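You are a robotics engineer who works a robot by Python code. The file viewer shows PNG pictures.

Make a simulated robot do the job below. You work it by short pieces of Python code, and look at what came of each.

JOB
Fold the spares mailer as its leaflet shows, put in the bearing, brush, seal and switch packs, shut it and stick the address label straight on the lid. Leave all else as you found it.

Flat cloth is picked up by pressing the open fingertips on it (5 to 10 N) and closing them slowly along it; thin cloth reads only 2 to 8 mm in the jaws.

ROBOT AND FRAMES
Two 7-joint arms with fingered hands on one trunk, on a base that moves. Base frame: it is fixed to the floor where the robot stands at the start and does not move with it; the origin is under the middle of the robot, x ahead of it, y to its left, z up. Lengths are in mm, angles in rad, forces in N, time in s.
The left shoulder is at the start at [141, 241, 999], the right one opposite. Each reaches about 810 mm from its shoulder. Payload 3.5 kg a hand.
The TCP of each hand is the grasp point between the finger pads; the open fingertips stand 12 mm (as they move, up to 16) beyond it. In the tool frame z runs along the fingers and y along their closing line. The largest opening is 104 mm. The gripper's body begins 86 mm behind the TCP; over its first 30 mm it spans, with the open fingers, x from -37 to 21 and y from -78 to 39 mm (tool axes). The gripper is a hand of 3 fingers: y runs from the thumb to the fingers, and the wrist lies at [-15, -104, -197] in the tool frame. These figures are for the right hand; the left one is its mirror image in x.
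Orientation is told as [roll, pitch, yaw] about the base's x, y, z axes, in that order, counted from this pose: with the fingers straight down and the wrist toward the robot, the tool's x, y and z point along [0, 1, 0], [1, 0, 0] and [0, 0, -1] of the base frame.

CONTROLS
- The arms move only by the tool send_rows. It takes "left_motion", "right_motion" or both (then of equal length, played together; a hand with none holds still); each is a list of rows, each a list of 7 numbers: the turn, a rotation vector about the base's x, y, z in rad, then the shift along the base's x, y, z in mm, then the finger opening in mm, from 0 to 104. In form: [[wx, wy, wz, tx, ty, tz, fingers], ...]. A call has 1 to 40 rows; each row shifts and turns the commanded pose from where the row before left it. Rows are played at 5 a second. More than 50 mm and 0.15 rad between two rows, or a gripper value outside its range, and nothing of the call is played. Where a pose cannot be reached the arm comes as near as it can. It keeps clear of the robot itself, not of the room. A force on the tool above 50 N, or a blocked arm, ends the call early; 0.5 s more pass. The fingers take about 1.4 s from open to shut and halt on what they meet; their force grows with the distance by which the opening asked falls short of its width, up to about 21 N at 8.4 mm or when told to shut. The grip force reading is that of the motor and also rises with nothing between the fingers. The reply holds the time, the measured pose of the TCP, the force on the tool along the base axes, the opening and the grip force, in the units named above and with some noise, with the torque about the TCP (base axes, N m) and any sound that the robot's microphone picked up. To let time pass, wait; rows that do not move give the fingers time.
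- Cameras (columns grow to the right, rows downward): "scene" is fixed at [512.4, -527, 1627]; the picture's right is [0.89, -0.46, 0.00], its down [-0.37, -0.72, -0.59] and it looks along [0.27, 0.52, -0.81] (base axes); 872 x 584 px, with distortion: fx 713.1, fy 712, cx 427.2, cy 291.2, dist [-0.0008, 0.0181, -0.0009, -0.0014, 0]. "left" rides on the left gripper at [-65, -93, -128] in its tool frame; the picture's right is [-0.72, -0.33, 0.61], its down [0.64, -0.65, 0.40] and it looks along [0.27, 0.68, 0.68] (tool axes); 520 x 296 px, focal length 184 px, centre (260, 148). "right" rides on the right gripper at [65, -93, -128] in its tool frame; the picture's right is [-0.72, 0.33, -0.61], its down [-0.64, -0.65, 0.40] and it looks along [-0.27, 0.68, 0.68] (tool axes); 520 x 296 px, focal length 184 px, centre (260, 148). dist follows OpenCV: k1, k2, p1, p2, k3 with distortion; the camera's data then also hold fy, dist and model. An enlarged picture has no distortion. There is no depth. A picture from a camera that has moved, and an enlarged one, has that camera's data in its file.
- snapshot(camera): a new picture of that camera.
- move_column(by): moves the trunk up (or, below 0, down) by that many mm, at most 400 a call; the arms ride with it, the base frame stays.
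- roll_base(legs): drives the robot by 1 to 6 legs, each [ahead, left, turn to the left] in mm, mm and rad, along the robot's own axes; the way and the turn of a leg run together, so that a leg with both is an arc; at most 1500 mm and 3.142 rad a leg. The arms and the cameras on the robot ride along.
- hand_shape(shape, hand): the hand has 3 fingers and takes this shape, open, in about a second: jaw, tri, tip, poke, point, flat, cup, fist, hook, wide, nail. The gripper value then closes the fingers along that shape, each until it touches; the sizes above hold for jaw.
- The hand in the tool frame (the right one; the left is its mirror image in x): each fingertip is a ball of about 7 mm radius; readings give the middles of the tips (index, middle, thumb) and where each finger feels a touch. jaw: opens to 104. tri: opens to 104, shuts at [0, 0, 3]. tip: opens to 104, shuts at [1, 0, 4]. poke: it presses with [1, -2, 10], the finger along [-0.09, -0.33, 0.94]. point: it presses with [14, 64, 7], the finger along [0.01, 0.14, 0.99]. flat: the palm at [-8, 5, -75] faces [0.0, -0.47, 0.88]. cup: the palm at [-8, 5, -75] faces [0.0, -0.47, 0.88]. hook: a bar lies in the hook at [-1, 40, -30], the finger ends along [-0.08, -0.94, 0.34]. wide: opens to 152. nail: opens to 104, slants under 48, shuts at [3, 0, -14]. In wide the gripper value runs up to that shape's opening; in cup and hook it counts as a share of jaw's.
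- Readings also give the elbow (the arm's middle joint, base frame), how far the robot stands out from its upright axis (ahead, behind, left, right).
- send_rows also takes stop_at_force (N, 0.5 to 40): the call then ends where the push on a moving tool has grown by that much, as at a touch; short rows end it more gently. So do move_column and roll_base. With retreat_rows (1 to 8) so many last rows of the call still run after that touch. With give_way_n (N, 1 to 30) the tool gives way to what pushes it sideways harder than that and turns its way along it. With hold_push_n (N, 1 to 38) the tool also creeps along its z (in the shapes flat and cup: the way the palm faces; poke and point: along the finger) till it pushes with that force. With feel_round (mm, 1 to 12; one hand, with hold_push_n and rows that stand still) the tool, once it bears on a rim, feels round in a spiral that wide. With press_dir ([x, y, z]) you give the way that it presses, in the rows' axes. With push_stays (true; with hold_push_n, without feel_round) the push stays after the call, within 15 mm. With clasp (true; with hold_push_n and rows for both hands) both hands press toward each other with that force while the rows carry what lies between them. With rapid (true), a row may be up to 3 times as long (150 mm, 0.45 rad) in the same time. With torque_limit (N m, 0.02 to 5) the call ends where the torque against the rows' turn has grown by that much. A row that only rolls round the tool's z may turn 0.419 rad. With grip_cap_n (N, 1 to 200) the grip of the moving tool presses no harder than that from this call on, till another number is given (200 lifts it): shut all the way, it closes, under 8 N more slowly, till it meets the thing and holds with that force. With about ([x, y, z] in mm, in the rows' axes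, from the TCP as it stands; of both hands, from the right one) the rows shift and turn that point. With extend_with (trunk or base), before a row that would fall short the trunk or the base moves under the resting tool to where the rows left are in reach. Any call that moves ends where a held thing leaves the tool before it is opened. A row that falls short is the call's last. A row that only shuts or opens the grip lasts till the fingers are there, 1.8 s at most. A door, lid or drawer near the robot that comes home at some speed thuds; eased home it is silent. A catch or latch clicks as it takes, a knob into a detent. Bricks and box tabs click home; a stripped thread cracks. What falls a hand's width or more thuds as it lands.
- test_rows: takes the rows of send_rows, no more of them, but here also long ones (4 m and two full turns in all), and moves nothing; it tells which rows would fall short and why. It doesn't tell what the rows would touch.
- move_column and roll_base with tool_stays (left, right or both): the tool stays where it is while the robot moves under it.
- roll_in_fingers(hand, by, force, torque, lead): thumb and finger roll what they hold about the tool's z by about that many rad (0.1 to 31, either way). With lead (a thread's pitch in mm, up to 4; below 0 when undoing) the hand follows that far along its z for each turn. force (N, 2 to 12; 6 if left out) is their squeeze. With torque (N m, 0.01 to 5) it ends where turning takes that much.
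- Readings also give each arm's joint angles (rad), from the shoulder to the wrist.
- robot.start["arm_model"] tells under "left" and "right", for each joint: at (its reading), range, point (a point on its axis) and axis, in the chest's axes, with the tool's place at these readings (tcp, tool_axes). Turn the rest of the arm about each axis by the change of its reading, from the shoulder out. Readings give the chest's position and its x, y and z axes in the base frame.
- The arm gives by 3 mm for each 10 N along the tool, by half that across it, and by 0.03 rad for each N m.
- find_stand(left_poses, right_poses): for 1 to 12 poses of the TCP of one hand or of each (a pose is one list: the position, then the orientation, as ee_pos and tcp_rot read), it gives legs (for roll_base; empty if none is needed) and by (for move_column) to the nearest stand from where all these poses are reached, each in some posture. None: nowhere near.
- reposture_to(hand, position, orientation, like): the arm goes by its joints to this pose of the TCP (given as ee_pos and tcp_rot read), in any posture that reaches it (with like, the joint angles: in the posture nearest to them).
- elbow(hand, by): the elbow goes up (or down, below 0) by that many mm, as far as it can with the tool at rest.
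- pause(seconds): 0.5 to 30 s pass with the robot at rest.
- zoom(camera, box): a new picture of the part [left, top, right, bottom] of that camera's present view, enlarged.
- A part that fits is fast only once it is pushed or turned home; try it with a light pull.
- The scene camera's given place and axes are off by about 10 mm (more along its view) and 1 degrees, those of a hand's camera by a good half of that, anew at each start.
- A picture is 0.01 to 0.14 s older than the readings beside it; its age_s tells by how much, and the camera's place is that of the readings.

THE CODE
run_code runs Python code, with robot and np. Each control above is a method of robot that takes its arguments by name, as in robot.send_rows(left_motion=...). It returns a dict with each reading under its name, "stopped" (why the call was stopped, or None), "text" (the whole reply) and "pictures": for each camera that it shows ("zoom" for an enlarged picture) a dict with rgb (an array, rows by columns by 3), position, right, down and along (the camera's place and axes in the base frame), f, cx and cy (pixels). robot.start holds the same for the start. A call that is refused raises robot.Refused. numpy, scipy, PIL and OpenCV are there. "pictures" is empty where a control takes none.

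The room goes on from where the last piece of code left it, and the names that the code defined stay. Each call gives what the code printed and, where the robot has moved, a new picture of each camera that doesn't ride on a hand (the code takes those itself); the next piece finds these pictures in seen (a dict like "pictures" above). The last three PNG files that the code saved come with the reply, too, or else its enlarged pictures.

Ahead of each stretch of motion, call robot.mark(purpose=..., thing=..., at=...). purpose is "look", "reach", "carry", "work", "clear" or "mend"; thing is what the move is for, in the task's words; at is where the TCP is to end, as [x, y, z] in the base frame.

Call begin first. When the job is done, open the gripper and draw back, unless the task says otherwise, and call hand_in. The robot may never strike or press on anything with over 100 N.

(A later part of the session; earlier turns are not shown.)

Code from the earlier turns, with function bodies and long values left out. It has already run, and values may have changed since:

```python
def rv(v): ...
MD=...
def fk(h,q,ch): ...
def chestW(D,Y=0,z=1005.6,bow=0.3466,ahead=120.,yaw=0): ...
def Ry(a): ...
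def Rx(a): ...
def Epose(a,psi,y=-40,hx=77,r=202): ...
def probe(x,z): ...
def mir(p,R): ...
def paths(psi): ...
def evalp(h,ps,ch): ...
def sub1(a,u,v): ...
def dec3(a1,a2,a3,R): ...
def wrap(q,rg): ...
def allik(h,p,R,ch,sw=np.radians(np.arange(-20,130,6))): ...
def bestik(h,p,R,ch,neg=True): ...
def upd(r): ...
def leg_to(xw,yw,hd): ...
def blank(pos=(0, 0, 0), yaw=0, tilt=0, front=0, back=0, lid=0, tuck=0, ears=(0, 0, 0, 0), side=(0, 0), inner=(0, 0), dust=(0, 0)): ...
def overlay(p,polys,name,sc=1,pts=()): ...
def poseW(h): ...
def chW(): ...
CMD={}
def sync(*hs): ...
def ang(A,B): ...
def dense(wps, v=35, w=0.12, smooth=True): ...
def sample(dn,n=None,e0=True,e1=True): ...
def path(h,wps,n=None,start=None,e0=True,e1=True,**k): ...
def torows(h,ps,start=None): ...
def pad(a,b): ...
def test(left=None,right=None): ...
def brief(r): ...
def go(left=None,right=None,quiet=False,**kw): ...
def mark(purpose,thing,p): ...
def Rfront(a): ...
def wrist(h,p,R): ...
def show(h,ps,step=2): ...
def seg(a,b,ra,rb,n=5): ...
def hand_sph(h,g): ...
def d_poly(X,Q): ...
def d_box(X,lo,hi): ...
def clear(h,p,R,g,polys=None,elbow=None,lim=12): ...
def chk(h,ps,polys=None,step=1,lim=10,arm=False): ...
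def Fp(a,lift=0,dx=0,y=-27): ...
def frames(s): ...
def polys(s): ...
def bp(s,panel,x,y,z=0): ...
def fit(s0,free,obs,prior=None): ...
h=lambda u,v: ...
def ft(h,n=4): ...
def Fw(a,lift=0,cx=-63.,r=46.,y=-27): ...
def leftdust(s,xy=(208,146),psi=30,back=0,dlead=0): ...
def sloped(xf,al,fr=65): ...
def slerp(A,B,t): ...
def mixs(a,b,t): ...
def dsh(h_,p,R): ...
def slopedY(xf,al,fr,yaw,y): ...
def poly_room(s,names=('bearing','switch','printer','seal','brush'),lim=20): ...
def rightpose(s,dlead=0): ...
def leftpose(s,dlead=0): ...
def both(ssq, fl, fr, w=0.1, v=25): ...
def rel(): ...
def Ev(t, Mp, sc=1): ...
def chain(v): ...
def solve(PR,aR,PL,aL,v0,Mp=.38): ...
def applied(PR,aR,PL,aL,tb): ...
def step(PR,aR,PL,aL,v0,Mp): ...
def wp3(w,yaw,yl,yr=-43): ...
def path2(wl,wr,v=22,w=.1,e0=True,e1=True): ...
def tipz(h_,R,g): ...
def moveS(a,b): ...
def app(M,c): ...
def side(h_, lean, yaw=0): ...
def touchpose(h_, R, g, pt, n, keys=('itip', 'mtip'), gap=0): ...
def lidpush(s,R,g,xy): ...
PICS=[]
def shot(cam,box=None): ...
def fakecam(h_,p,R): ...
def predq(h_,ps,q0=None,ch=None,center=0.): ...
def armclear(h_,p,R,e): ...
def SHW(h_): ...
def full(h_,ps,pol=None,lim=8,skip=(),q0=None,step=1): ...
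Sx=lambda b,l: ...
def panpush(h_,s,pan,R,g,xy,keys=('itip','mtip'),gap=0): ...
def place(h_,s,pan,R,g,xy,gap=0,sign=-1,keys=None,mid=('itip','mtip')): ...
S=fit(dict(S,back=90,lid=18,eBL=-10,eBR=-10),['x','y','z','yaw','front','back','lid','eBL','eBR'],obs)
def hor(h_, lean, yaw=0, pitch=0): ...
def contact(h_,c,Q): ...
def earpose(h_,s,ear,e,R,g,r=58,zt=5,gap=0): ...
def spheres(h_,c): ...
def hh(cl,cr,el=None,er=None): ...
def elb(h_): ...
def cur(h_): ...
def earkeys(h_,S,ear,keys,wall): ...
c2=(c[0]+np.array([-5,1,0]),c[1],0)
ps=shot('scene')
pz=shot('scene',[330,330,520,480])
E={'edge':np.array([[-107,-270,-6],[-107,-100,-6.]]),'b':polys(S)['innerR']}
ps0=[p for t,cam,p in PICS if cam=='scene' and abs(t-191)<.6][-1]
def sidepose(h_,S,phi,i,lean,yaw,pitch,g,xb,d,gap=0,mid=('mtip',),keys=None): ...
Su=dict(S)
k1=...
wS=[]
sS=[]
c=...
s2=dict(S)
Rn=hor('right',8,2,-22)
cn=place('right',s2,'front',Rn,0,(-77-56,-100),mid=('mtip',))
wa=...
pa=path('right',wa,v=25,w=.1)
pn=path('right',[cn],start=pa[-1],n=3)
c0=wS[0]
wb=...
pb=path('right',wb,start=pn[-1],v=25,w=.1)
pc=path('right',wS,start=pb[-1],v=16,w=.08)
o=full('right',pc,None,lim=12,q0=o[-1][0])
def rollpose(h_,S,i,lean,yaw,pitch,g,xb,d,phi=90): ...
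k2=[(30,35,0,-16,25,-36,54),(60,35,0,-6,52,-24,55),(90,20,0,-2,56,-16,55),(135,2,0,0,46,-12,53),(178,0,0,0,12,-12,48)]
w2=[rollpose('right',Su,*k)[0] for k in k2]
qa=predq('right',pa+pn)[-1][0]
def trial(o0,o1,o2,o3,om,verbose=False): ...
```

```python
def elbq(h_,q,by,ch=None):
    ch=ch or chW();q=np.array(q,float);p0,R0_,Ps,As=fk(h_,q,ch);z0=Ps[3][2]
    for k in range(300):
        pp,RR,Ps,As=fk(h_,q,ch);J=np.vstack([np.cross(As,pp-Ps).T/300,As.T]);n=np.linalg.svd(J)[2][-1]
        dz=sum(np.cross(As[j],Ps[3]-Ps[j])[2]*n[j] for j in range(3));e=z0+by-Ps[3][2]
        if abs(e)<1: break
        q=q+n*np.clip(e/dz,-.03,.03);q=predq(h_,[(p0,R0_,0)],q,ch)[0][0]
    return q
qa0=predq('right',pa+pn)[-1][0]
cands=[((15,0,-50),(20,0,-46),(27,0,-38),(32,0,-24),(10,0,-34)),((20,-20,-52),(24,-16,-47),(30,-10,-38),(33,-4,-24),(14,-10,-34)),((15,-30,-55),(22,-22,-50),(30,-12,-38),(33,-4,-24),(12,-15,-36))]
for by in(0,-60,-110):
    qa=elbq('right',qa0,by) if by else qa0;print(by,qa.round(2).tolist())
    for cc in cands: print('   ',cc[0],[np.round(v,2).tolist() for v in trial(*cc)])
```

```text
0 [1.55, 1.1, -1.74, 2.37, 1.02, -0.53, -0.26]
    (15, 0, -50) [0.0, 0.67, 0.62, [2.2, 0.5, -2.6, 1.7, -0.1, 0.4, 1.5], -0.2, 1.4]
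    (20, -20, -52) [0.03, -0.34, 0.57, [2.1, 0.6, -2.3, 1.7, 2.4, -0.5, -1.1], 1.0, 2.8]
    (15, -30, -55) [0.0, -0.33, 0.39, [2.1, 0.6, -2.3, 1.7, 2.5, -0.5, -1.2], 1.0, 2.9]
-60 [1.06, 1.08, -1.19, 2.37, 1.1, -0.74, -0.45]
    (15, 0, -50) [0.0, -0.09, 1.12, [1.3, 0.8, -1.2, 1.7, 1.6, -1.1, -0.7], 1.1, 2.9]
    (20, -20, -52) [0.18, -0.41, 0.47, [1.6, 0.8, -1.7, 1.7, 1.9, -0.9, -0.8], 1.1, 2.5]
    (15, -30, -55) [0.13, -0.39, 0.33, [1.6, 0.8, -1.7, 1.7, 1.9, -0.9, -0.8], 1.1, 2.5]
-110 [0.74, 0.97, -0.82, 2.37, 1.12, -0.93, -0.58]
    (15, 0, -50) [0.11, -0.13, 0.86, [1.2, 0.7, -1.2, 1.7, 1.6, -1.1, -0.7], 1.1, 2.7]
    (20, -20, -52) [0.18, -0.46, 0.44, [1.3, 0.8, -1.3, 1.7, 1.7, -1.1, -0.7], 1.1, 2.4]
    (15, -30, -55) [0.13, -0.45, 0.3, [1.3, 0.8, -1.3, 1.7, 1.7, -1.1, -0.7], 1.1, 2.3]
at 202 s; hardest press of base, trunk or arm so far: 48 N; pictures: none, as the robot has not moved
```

```python
qa=qa0
for cc in [((18,-25,-52),(22,-24,-45),(28,-16,-34),(33,-6,-20),(12,-14,-34)),((16,-20,-50),(20,-22,-43),(27,-16,-32),(33,-6,-18),(10,-12,-33)),((16,-15,-50),(20,-20,-42),(27,-16,-30),(33,-6,-16),(10,-10,-33))]:
    print(cc[0],[np.round(v,2).tolist() for v in trial(*cc)])
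    for k in[(0,0,*cc[0],0,-64.5,50),(35,8,*cc[1],0,-61,50),(60,8,*cc[2],0,-58,50),(88,6,*cc[3],0,-52,50)]:
        c,s2=sidepose('right',Su,*k);P=polys(s2)
        print('   ',k[:2],c[0].round(1),contact('right',c,P['innerR']),[x for x in clear('right',*c,P,None,20) if x[2] not in('innerR',)][:3])
c,s2=sidepose('right',Su,0,0,16,-20,-50,0,-64.5,50)
for k,X,r_ in spheres('right',c):
    if k in('itip','mtip','ttip','middle','thumb'): print(k,X.round(1),r_)
```

```text
(18, -25, -52) [0.03, -0.39, 0.44, [2.1, 0.6, -2.3, 1.7, 2.4, -0.5, -1.1], 1.0, 2.8]
    (0, 0) [-130.1 -265.3  -21.8] [(-0.3, 'middle', [-138.0, -249.0, -10.0]), (0.0, 'thumb', [-133.0, -281.0, -10.0])] [(9, 'ttip', 'table'), (10, 'mtip', 'table'), (17, 'thumb', 'table')]
    (35, 8) [-126.8 -249.7   58.7] [(-0.4, 'middle', [-134.0, -234.0, 73.0]), (1.8, 'middle', [-142.0, -231.0, 81.0])] []
    (60, 8) [-125.3 -212.5   99.2] [(-0.1, 'middle', [-134.0, -198.0, 127.0]), (4.6, 'middle', [-141.0, -196.0, 138.0])] []
    (88, 6) [-121.6 -141.1  122.5] [(-0.0, 'middle', [-118.0, -131.0, 142.0]), (0.7, 'mtip', [-112.0, -132.0, 126.0])] []
(16, -20, -50) [0.04, -0.32, 0.57, [2.0, 0.6, -2.3, 1.7, 2.4, -0.5, -1.1], 1.0, 2.8]
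    (0, 0) [-131.1 -264.6  -23.7] [(-0.1, 'middle', [-138.0, -248.0, -11.0]), (2.1, 'thumb', [-135.0, -281.0, -13.0])] [(10, 'mtip', 'table'), (11, 'ttip', 'table'), (19, 'thumb', 'table')]
    (35, 8) [-127.4 -250.1   58.1] [(-0.1, 'middle', [-133.0, -234.0, 72.0]), (1.1, 'middle', [-142.0, -231.0, 81.0])] []
    (60, 8) [-125.5 -213.    99.4] [(-0.4, 'middle', [-134.0, -198.0, 128.0]), (4.0, 'middle', [-140.0, -196.0, 139.0])] []
    (88, 6) [-121.8 -141.1  122.8] [(-0.0, 'middle', [-117.0, -131.0, 142.0]), (0.7, 'mtip', [-112.0, -132.0, 126.0])] []
(16, -15, -50) [0.05, -0.27, 0.73, [2.0, 0.6, -2.3, 1.7, 2.4, -0.5, -1.1], 1.0, 2.8]
    (0, 0) [-131.7 -263.9  -25. ] [(-0.2, 'middle', [-137.0, -248.0, -11.0]), (4.3, 'thumb', [-136.0, -281.0, -15.0])] [(10, 'mtip', 'table'), (12, 'ttip', 'table')]
    (35, 8) [-127.8 -249.9   57.9] [(-0.4, 'middle', [-133.0, -234.0, 73.0]), (0.5, 'middle', [-141.0, -231.0, 82.0])] []
    (60, 8) [-125.7 -213.5   99.5] [(-0.4, 'middle', [-133.0, -198.0, 128.0]), (3.8, 'middle', [-139.0, -196.0, 139.0])] []
    (88, 6) [-121.9 -141.1  123.2] [(-0.0, 'middle', [-117.0, -131.0, 142.0]), (0.7, 'mtip', [-112.0, -132.0, 126.0])] []
itip [-135.3 -259.5  -31. ] 7.5
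mtip [-124.7 -253.5  -19.1] 7.5
ttip [-125.9 -270.6  -25.2] 8
middle [-137.7 -247.9  -10.9] 8.0
middle [-147.1 -243.9   -3.4] 8.5
middle [-156.6 -240.     4. ] 9.0
middle [-156.6 -240.     4. ] 9.0
middle [-164.1 -244.1   13.3] 9.25
middle [-171.5 -248.2   22.5] 9.5
middle [-179.  -252.3   31.8] 9.75
middle [-186.5 -256.4   41. ] 10.0
thumb [-134.6 -280.9  -13. ] 9.0
thumb [-143.3 -289.6   -1.6] 10.5
thumb [-152.  -298.2    9.8] 12.0
thumb [-152.  -298.2    9.8] 14.0
thumb [-160.  -303.4   18.9] 14.666666666666668
thumb [-167.9 -308.6   28. ] 15.333333333333332
thumb [-175.8 -313.8   37.2] 16.0
at 202 s; hardest press of base, trunk or arm so far: 48 N; pictures: none, as the robot has not moved
```

```python
wa=[(np.array([-98,-95,19.]),hor('right',9,-4,12),0,12),(np.array([-87,-122,22.]),hor('right',13,-4,8),0,14),(np.array([-96,-165,32.]),hor('right',13,-3,0),0),
    (np.array([-148,-174,48.]),hor('right',11,-3,-9),0),(np.array([-184,-140,55.]),hor('right',9,-4,-15),0)]
Rn=hor('right',8,-4,-17);s2=dict(S);s2['front']=93.5;cn=place('right',s2,'front',Rn,0,(-77-56,-98),mid=('mtip',));print(cn[0],contact('right',cn,polys(s2)['front']))
wa+=[(cn[0]+[-22,-4,0],Rn,0)]
pa=path('right',wa,v=25,w=.1);pn=path('right',[cn],start=pa[-1],n=4)
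t=test(right=pa+pn);print(t)
if t.startswith('every'):
    mark('work','front wall of the mailer',cn[0])
    r=go(right=pa,quiet=True)
    r=go(right=pn,stop_at_force=4)
    ps=shot('scene',[60,20,460,380]);pl=shot('left');pr=shot('right')
    s=dict(S);s['front']=92
    overlay(ps,polys(s),'a.png',1);overlay(pl,polys(s),'b.png',2);overlay(pr,polys(s),'c.png',2)
```

```text
[-153.3 -109.8   52.1] [(-0.3, 'mtip', [-142.0, -102.0, 52.0]), (4.7, 'middle', [-147.0, -93.0, 66.0])]
every row is in reach
right fingertips at the last pose, as now bent (base frame): [[537.0, 74.0, 835.0], [547.0, 91.0, 837.0], [542.0, 84.0, 840.0]]
t=209.0 stopped=stopped in row 4 (right hand): the force on the tool changed by as much as was asked; the commanded pose now lies on the row's line, as far along as the tool got
 left: p=[-68.5  28.8   6.3] err=[ 2.8 -2.9  0.2] aerr=0.5 F=[-2.   1.  26.2] T=[0.191, -0.032, 0.07] w=84.8 g=0.4 elb=[-193.  365.  277.] q=[1.62, 0.52, -1.76, 1.63, 1.81, -0.74, -0.65]
 right: p=[-154.9 -109.5   50.4] err=[-1.6  0.3 -1.7] aerr=0.4 F=[-0.5 -0.2  1. ] T=[-0.045, -0.004, 0.02] w=0.0 g=21.3 elb=[-289. -491.  291.] q=[1.62, 1.05, -1.76, 2.28, 1.4, -0.56, -0.56]
  left_still pressing with: 26
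  left_touch: [[-7.5, 51.7, 11.2], [9.2, 45.2, 10.6], [-3.7, -58.7, 8.6]]
  right joints allow a turn about the tool's z of: [0.698, -4.189]
  hardest press of base, trunk or arm so far: 48 N
  stops so far: 1
  stopped in row 4 (right hand): the force on the tool changed by as much as was asked; the commanded pose now lies on the row's line, as far along as the tool got
at 209 s; hardest press of base, trunk or arm so far: 48 N; pictures: scene, a.png, b.png, c.png
```

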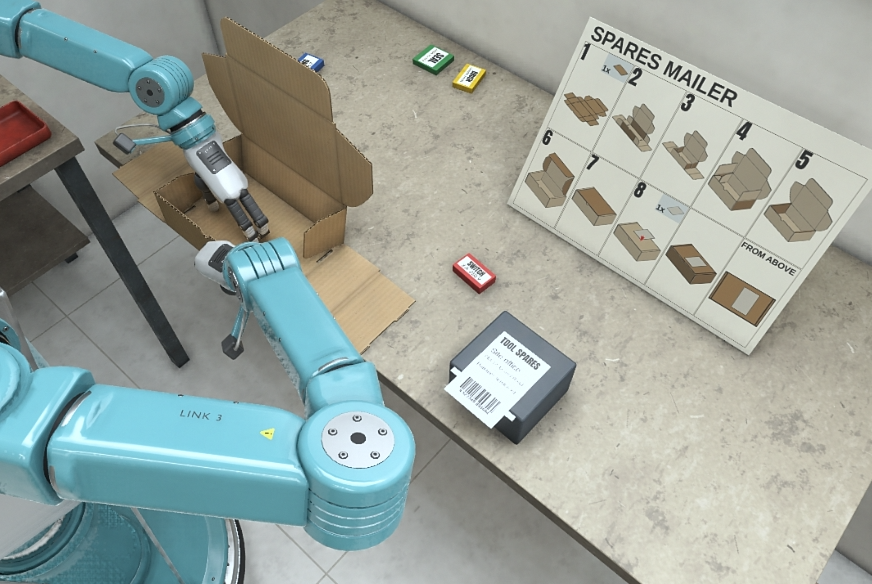

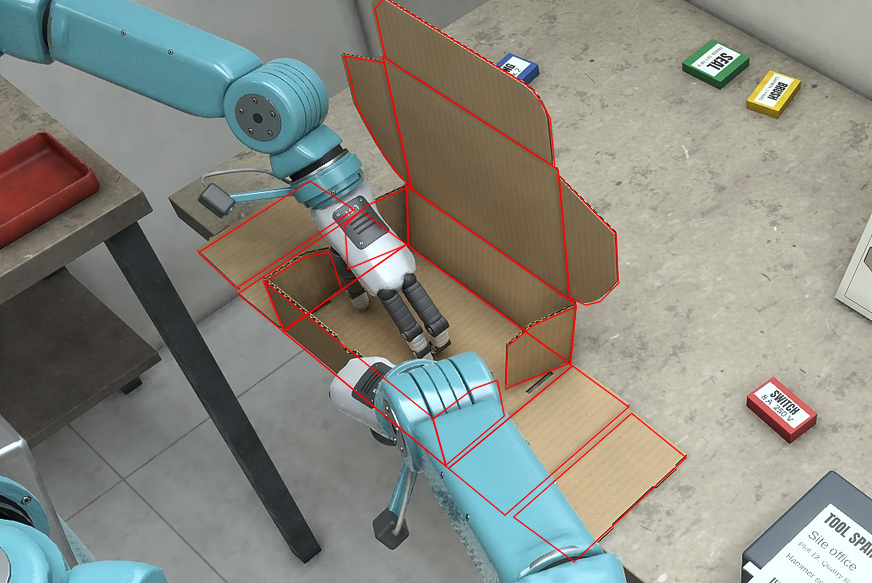

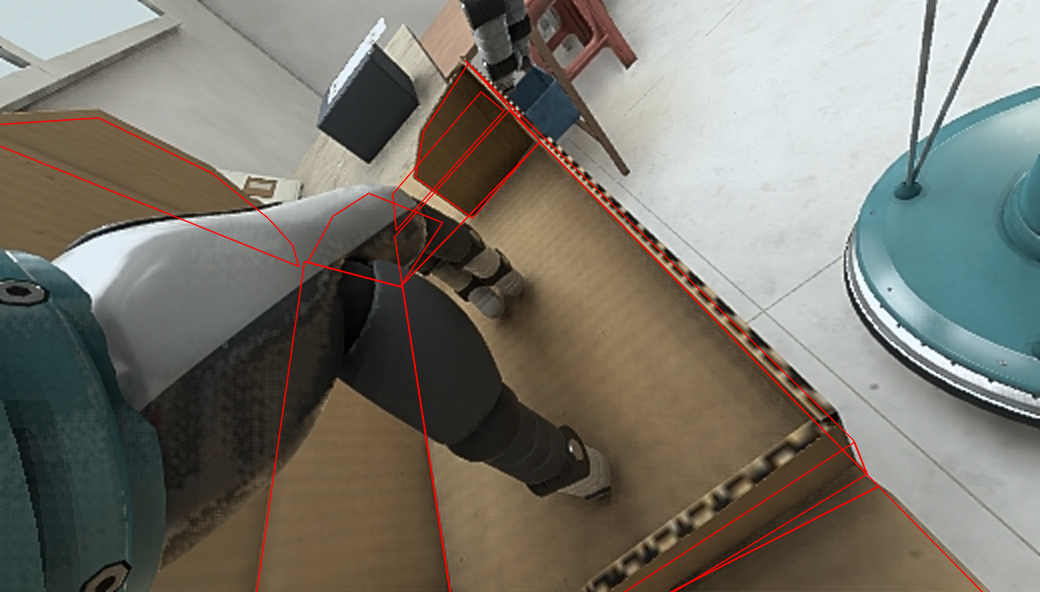

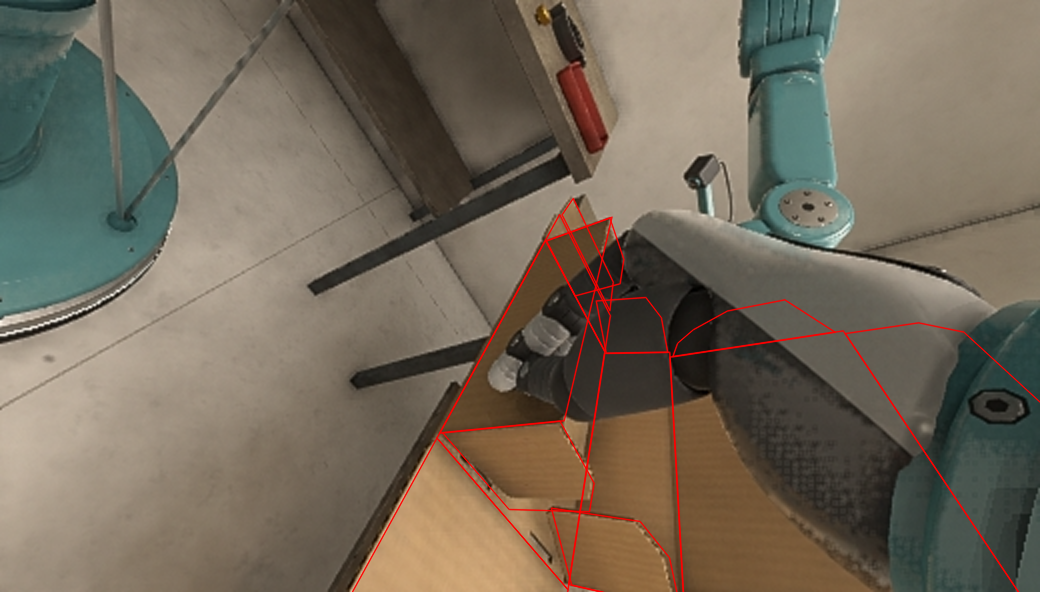

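```python
S.update(front=91,eFR=92);Su=dict(S)
CMD['right']=(CMD['right'][0]+[0,0,1.5],CMD['right'][1],0)
k1=[(0,0,17,-22,-52,0,-64,50),(15,6,19,-23,-50,0,-63,50),(35,8,22,-23,-45,0,-61,50),(60,8,28,-16,-34,0,-57,50),(88,6,33,-6,-20,0,-50,50)]
wS=[];sS=[]
for k in k1:
    c,s2=sidepose('right',Su,*k);wS.append(c);sS.append(s2)
c0=wS[0]
wb=[(CMD['right'][0]+[-14,-10,-2],Rn,0),(np.array([-176,-195,22.]),hor('right',12,-15,-35),0),(c0[0]+[-22,3,-4],c0[1],0)]
pb=path('right',wb,v=25,w=.1);pu=path('right',[(c0[0]+[0,0,-4],c0[1],0)],start=pb[-1],n=3);pc=path('right',wS,start=pu[-1],v=16,w=.08)
o=full('right',pb+pu,polys(Su),lim=9,skip=('front',))
o=full('right',pc,None,lim=9,q0=o[-1][0])
t=test(right=pb+pu+pc);print(t)
if t.startswith('every'):
    mark('reach','right side wall of the mailer',c0[0])
    r=go(right=pb)
    ps=shot('scene',[60,20,460,380]);pl=shot('left');pr=shot('right')
    E=dict(polys(S));E['edge']=np.array([[-107,-330,-6],[-107,-100,-6.]])
    overlay(ps,polys(S),'a.png',1);overlay(pl,polys(S),'b.png',2);overlay(pr,E,'c.png',2)
```

```text
right 13 rows; arm clearance (69, 'label') at 12 joint margin 0.15 end elbow [-399. -536.  287.] q [1.3, 1.4, -1.8, 2.0, 2.4, -0.4, -2.7]
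   11 [-136. -264.  -27.] 0 [(6, 'thumb', 'innerR'), (7, 'middle', 'innerR')]
   12 [-130. -265.  -27.] 0 [(3, 'middle', 'innerR'), (4, 'thumb', 'innerR')]
right 16 rows; arm clearance (71, 'label') at 0 joint margin 0.21 end elbow [-329. -513.  298.] q [1.6, 1.2, -1.7, 2.0, 2.7, -0.7, -1.8]
every row is in reach
right fingertips at the last pose, as now bent (base frame): [[578.0, 56.0, 904.0], [586.0, 73.0, 911.0], [582.0, 64.0, 912.0]]
t=214.0 stopped=None
 left: p=[-68.5  28.7   6.3] err=[ 2.7 -3.   0.2] aerr=0.5 F=[-1.9  1.  25.6] T=[0.056, -0.076, 0.04] w=84.8 g=0.8 elb=[-193.  365.  277.] q=[1.62, 0.52, -1.76, 1.63, 1.81, -0.74, -0.65]
 right: p=[-152.4 -265.2  -28.2] err=[-0.4 -3.2 -1. ] aerr=0.6 F=[ 0.2 -0.3  0.8] T=[-0.011, -0.028, -0.03] w=0.0 g=21.0 elb=[-412. -542.  290.] q=[1.24, 1.47, -1.77, 2.08, 2.4, -0.36, -2.71]
  left_still pressing with: 26
  left_touch: [[-8.0, 52.9, 11.1], [9.8, 44.8, 10.9], [-3.8, -58.5, 9.5]]
  right joints allow a turn about the tool's z of: [0.175, -3.316]
  hardest press of base, trunk or arm so far: 48 N
  stops so far: 1
at 214 s; hardest press of base, trunk or arm so far: 48 N; pictures: scene, a.png, b.png, c.png
```

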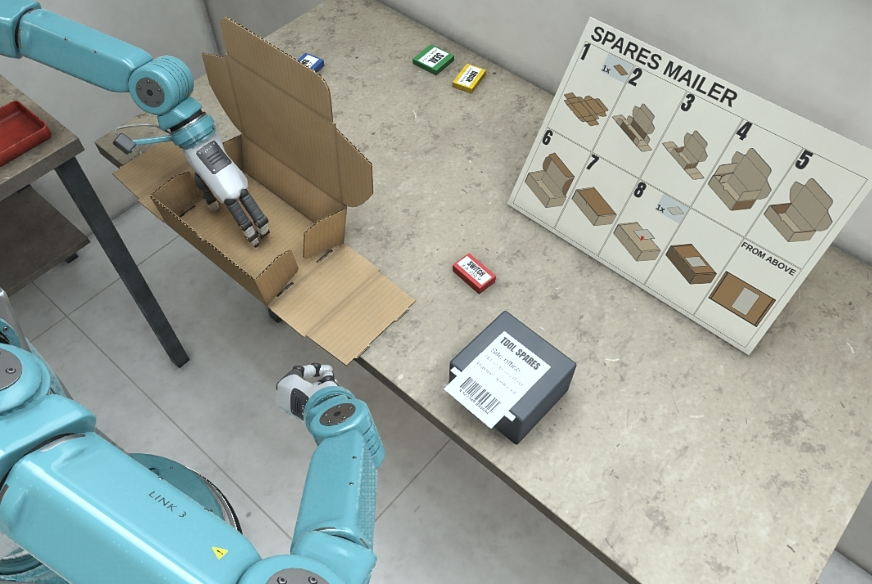

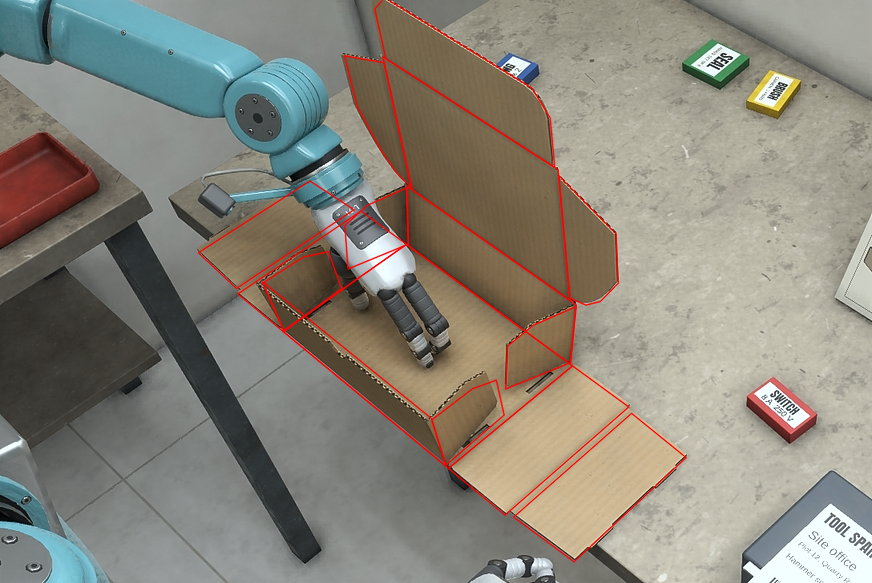

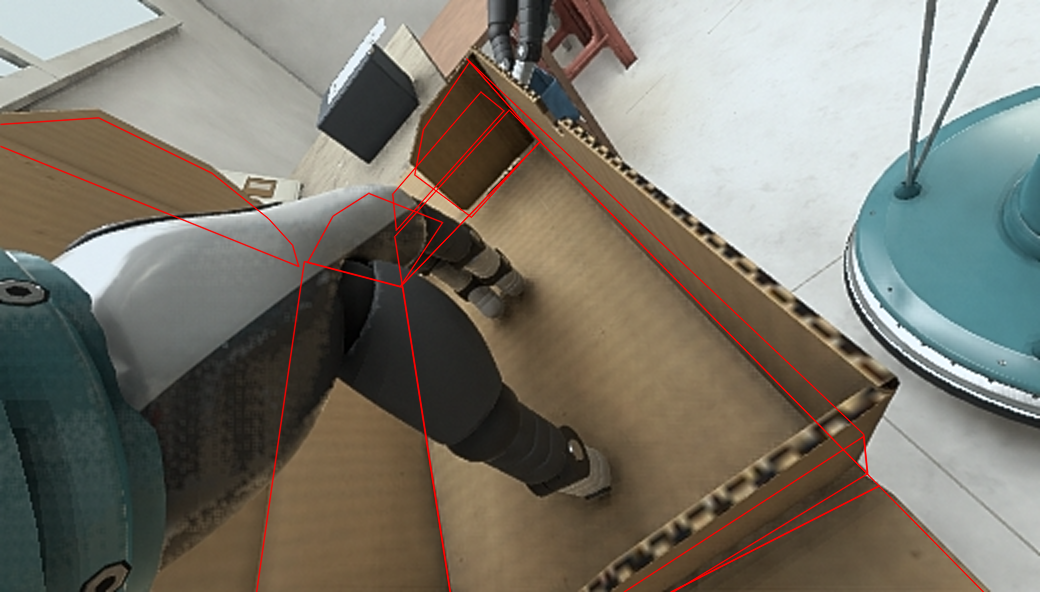

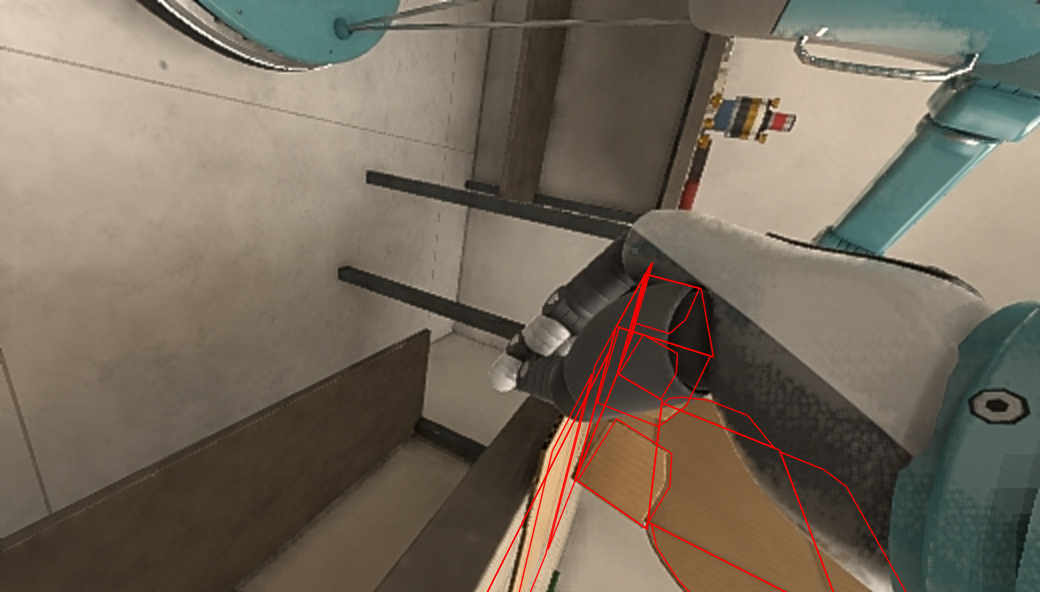

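```python
S.update(front=87,eFR=95);Su=dict(S)
sync('right');CMD['right']=(CMD['right'][0],pb[-1][1],0)
pu=path('right',[(c0[0]+[0,0,-4],c0[1],0)],n=3);pc=path('right',wS[:3],start=pu[-1],v=10,w=.08)
mark('work','right side wall of the mailer',wS[-1][0])
r=go(right=pu+pc)
ps=shot('scene',[200,130,480,400]);pl=shot('left');pr=shot('right')
s=dict(sS[2]);s.update(front=87,eFR=95)
overlay(ps,polys(s),'a.png',1);overlay(pl,polys(s),'b.png',2);overlay(pr,polys(s),'c.png',2)
```

```text
t=217.6 stopped=None
 left: p=[-68.   28.6   6.3] err=[ 3.2 -3.1  0.2] aerr=0.6 F=[-0.4  0.9 24.9] T=[0.223, -0.034, 0.12] w=84.9 g=0.1 elb=[-191.  366.  276.] q=[1.63, 0.53, -1.76, 1.63, 1.8, -0.74, -0.65]
 right: p=[-128.6 -246.4   57.9] err=[-1.7  3.2 -0.7] aerr=0.6 F=[-2.7  0.1 -1. ] T=[-0.029, -0.074, 0.07] w=0.0 g=21.1 elb=[-397. -538.  307.] q=[1.62, 1.45, -1.78, 2.08, 2.31, -0.72, -2.26]
  left_still pressing with: 26
  left_touch: [[-8.5, 51.6, 11.1], [8.7, 44.9, 10.6], [-3.8, -58.8, 8.7]]
  right_touch: [-, [-18.7, 19.8, -1.4], -]
  right joints allow a turn about the tool's z of: [0.524, -2.269]
  hardest press of base, trunk or arm so far: 48 N
  stops so far: 1
at 218 s; hardest press of base, trunk or arm so far: 48 N; pictures: scene, a.png, b.png, c.png
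```

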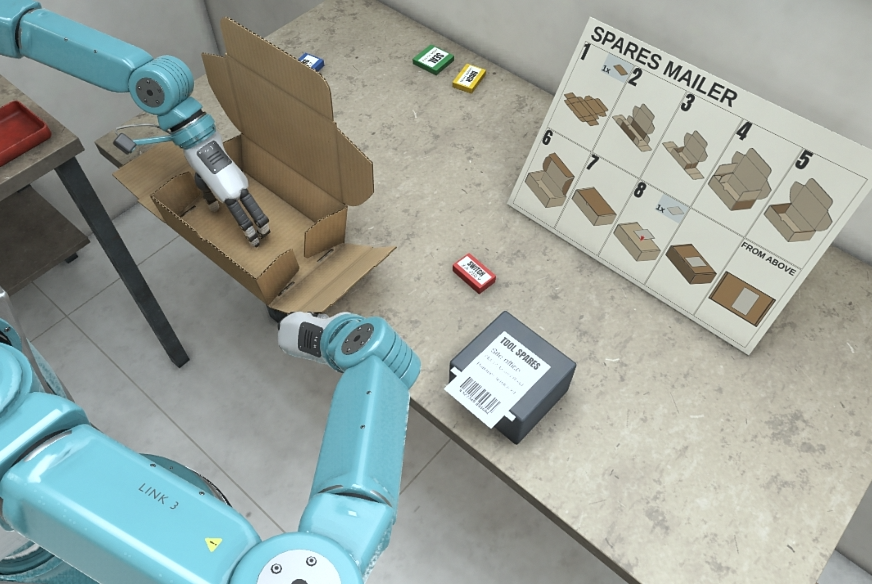

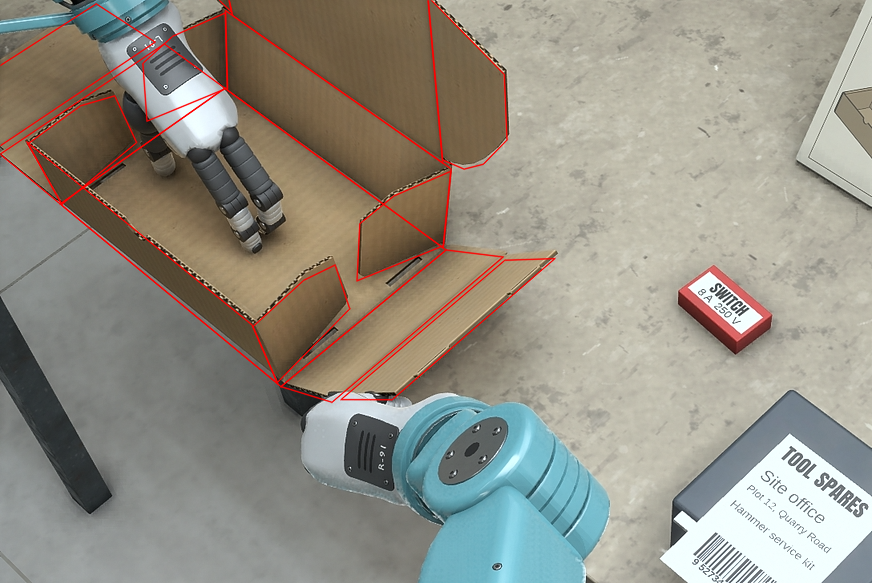

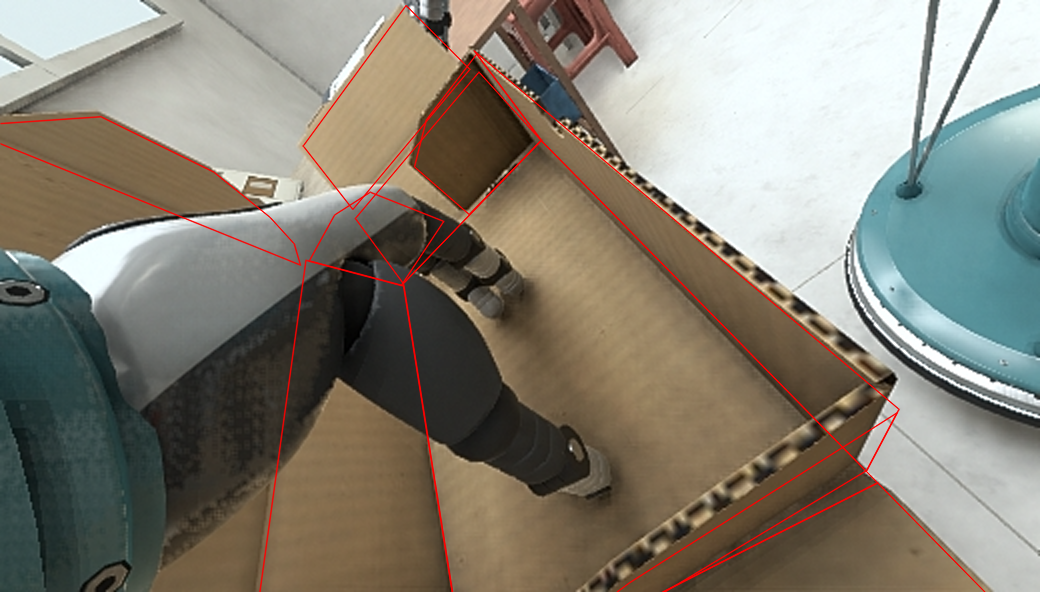

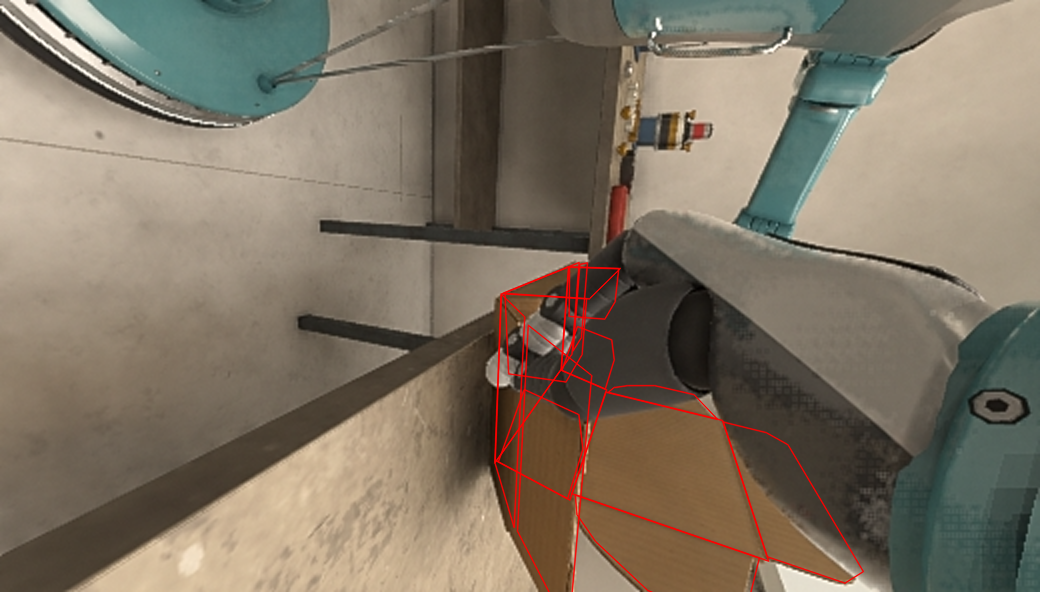

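```python
CMD['right']=(CMD['right'][0]+[-.5,2.,0],CMD['right'][1],0)
k1=[(60,4,28,-16,-34,0,-56,48),(76,4,31,-10,-26,0,-52,48),(88,4,34,-6,-18,0,-47,48)]
wS=[];sS=[]
for k in k1:
    c,s2=sidepose('right',Su,*k);wS.append(c);sS.append(s2)
pc=path('right',wS,v=14,w=.08);print(test(right=pc))
r=go(right=pc)
ps=shot('scene',[200,130,480,400]);pl=shot('left');pr=shot('right')
s=sS[-1]
overlay(ps,polys(s),'a.png',1);overlay(pl,polys(s),'b.png',2);overlay(pr,polys(s),'c.png',2)
```

```text
every row is in reach
right fingertips at the last pose, as now bent (base frame): [[581.0, 55.0, 902.0], [589.0, 74.0, 909.0], [584.0, 65.0, 910.0]]
t=222.6 stopped=None
 left: p=[-67.6  27.6   6.1] err=[ 3.6 -4.1  0. ] aerr=0.6 F=[-0.6  1.5 25.8] T=[0.184, -0.051, 0.17] w=84.9 g=0.2 elb=[-190.  366.  279.] q=[1.62, 0.52, -1.76, 1.62, 1.8, -0.74, -0.65]
 right: p=[-115.4 -143.2  119.2] err=[ 1.3 -0.1 -1.3] aerr=0.3 F=[ 0.4  0.1 -0.2] T=[0.033, 0.03, 0.0] w=0.0 g=21.9 elb=[-324. -512.  292.] q=[1.53, 1.18, -1.59, 1.95, 2.65, -0.76, -1.82]
  left_still pressing with: 26
  left_touch: [[-8.1, 52.3, 10.9], [8.9, 45.6, 11.3], [-4.2, -59.3, 9.2]]
  right_touch: [-, [-11.4, 27.8, 1.0], -]
  right joints allow a turn about the tool's z of: [1.396, -2.618]
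  hardest press of base, trunk or arm so far: 48 N
  stops so far: 1
at 223 s; hardest press of base, trunk or arm so far: 48 N; pictures: scene, a.png, b.png, c.png
```

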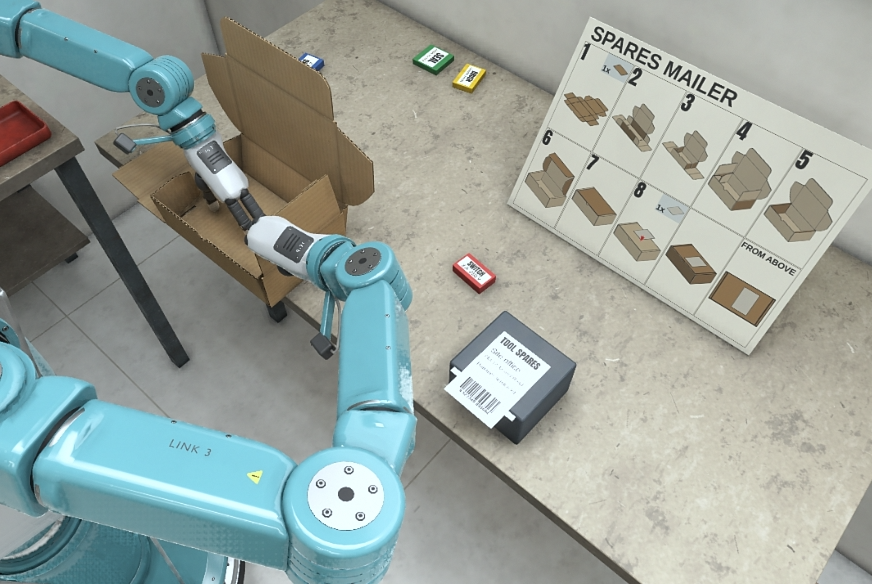

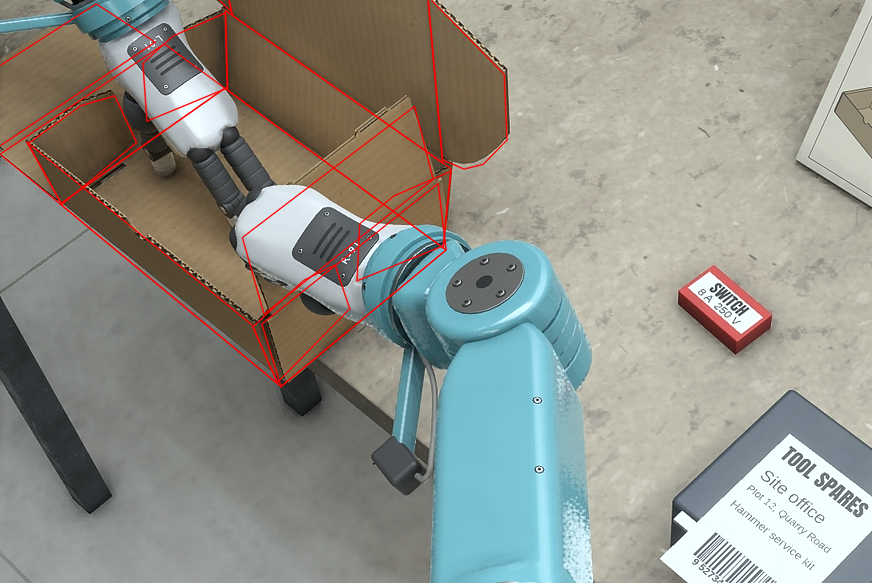

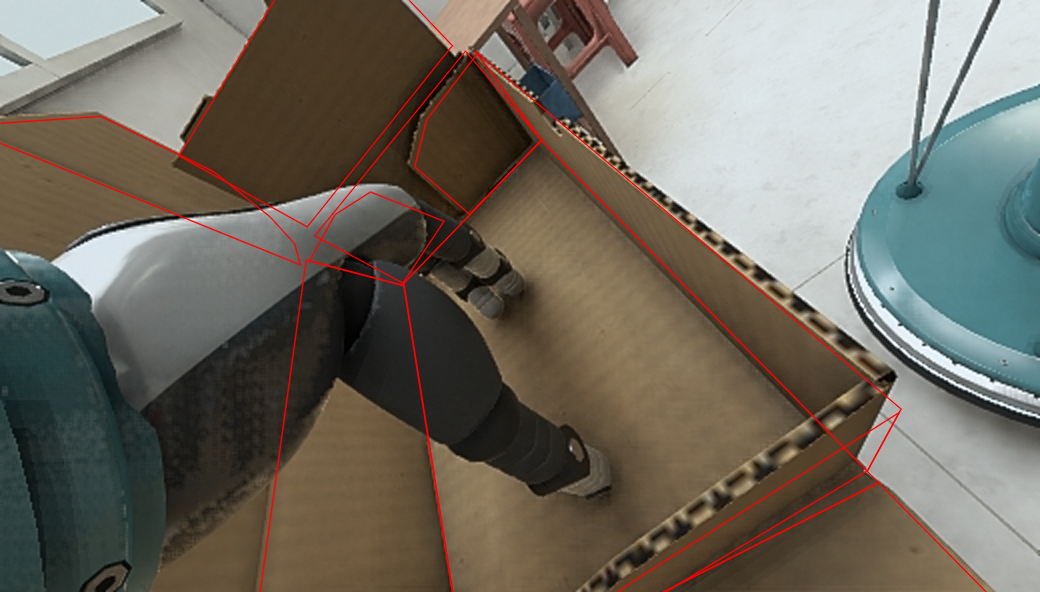

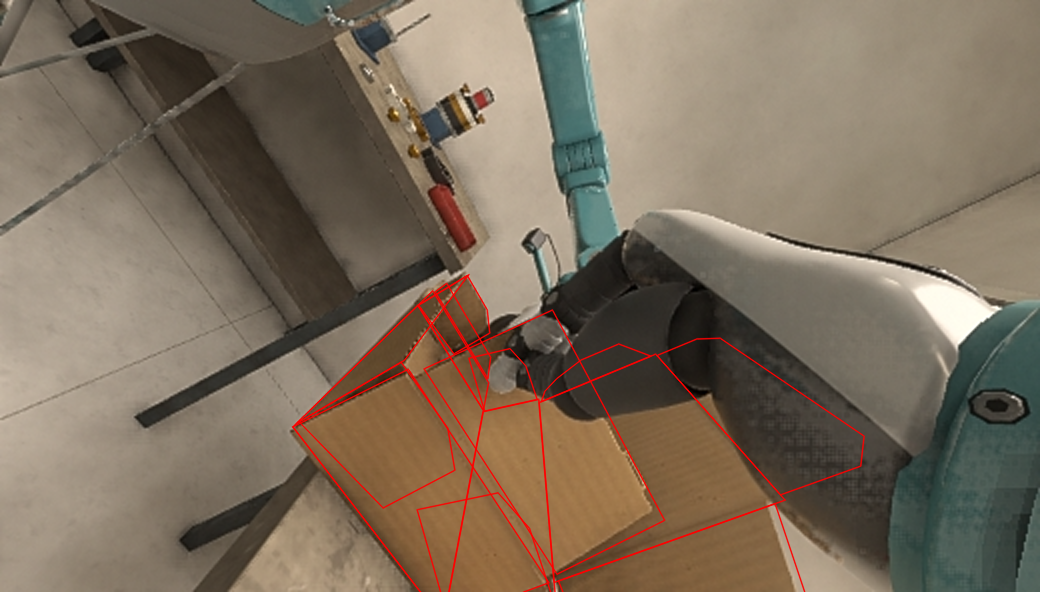

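```python
_hs_old=hand_sph
def hand_sph(h_,g):
    Sx=_hs_old(h_,g);t=g/104.;m=np.array([-1 if h_=='left' else 1,1,1])
    Sx['middle']=[((np.array([-10.5,20,-2])*(1-t)+np.array([-11,63,-10])*t)*m,8.)]+Sx['middle'];return Sx
k2=[(17,35,-4,-14,6,-42,54),(36,35,-2,-10,22,-36,56)]
w2=[];s2s=[]
for k in k2:
    c,s2=rollpose('right',Su,*k,phi=92);w2.append(c);s2s.append(s2);P=polys(s2)
    print(k[0],c[0].round(1),contact('right',c,P['innerR']),hh(cur('left'),c),[x for x in clear('right',*c,P,None,20) if x[2] not in('innerR',)][:3])
pc=path('right',w2,v=8,w=.06);print(test(right=pc))
r=go(right=pc)
ps=shot('scene',[200,130,480,400]);pl=shot('left');pr=shot('right')
s=s2s[-1]
overlay(ps,polys(s),'a.png',1);overlay(pl,polys(s),'b.png',2);overlay(pr,polys(s),'c.png',2)
```

```text
17 [-103.4 -123.5  127.5] [(-0.1, 'middle', [-98.0, -106.0, 144.0]), (2.6, 'mtip', [-94.0, -112.0, 132.0])] (104, 'index', 'middle') []
36 [ -97.  -108.1  117.6] [(-0.2, 'itip', [-105.0, -92.0, 124.0]), (0.6, 'mtip', [-88.0, -91.0, 126.0])] (82, 'index', 'mtip') []
every row is in reach
right fingertips at the last pose, as now bent (base frame): [[587.0, 94.0, 900.0], [596.0, 114.0, 906.0], [591.0, 105.0, 908.0]]
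t=226.8 stopped=None
 left: p=[-67.6  27.6   6.1] err=[ 3.6 -4.1  0. ] aerr=0.6 F=[-0.8  1.8 25.7] T=[0.14, -0.055, 0.17] w=84.9 g=0.9 elb=[-193.  367.  275.] q=[1.62, 0.52, -1.76, 1.62, 1.8, -0.74, -0.65]
 right: p=[ -97.4 -106.7  117.1] err=[-0.4  1.4 -0.5] aerr=0.2 F=[ 0.4 -2.   0.2] T=[0.028, -0.011, 0.0] w=24.0 g=0.0 elb=[-296. -490.  260.] q=[1.38, 1.05, -1.41, 1.88, 2.54, -0.72, -1.57]
  left_still pressing with: 26
  left_touch: [[-8.5, 53.2, 10.5], [9.6, 45.0, 10.8], [-3.8, -59.2, 8.8]]
  right_touch: [[9.8, 20.4, 12.1], -, -]
  right joints allow a turn about the tool's z of: [1.222, -2.618]
  hardest press of base, trunk or arm so far: 48 N
  stops so far: 1
at 227 s; hardest press of base, trunk or arm so far: 48 N; pictures: scene, a.png, b.png, c.png
```

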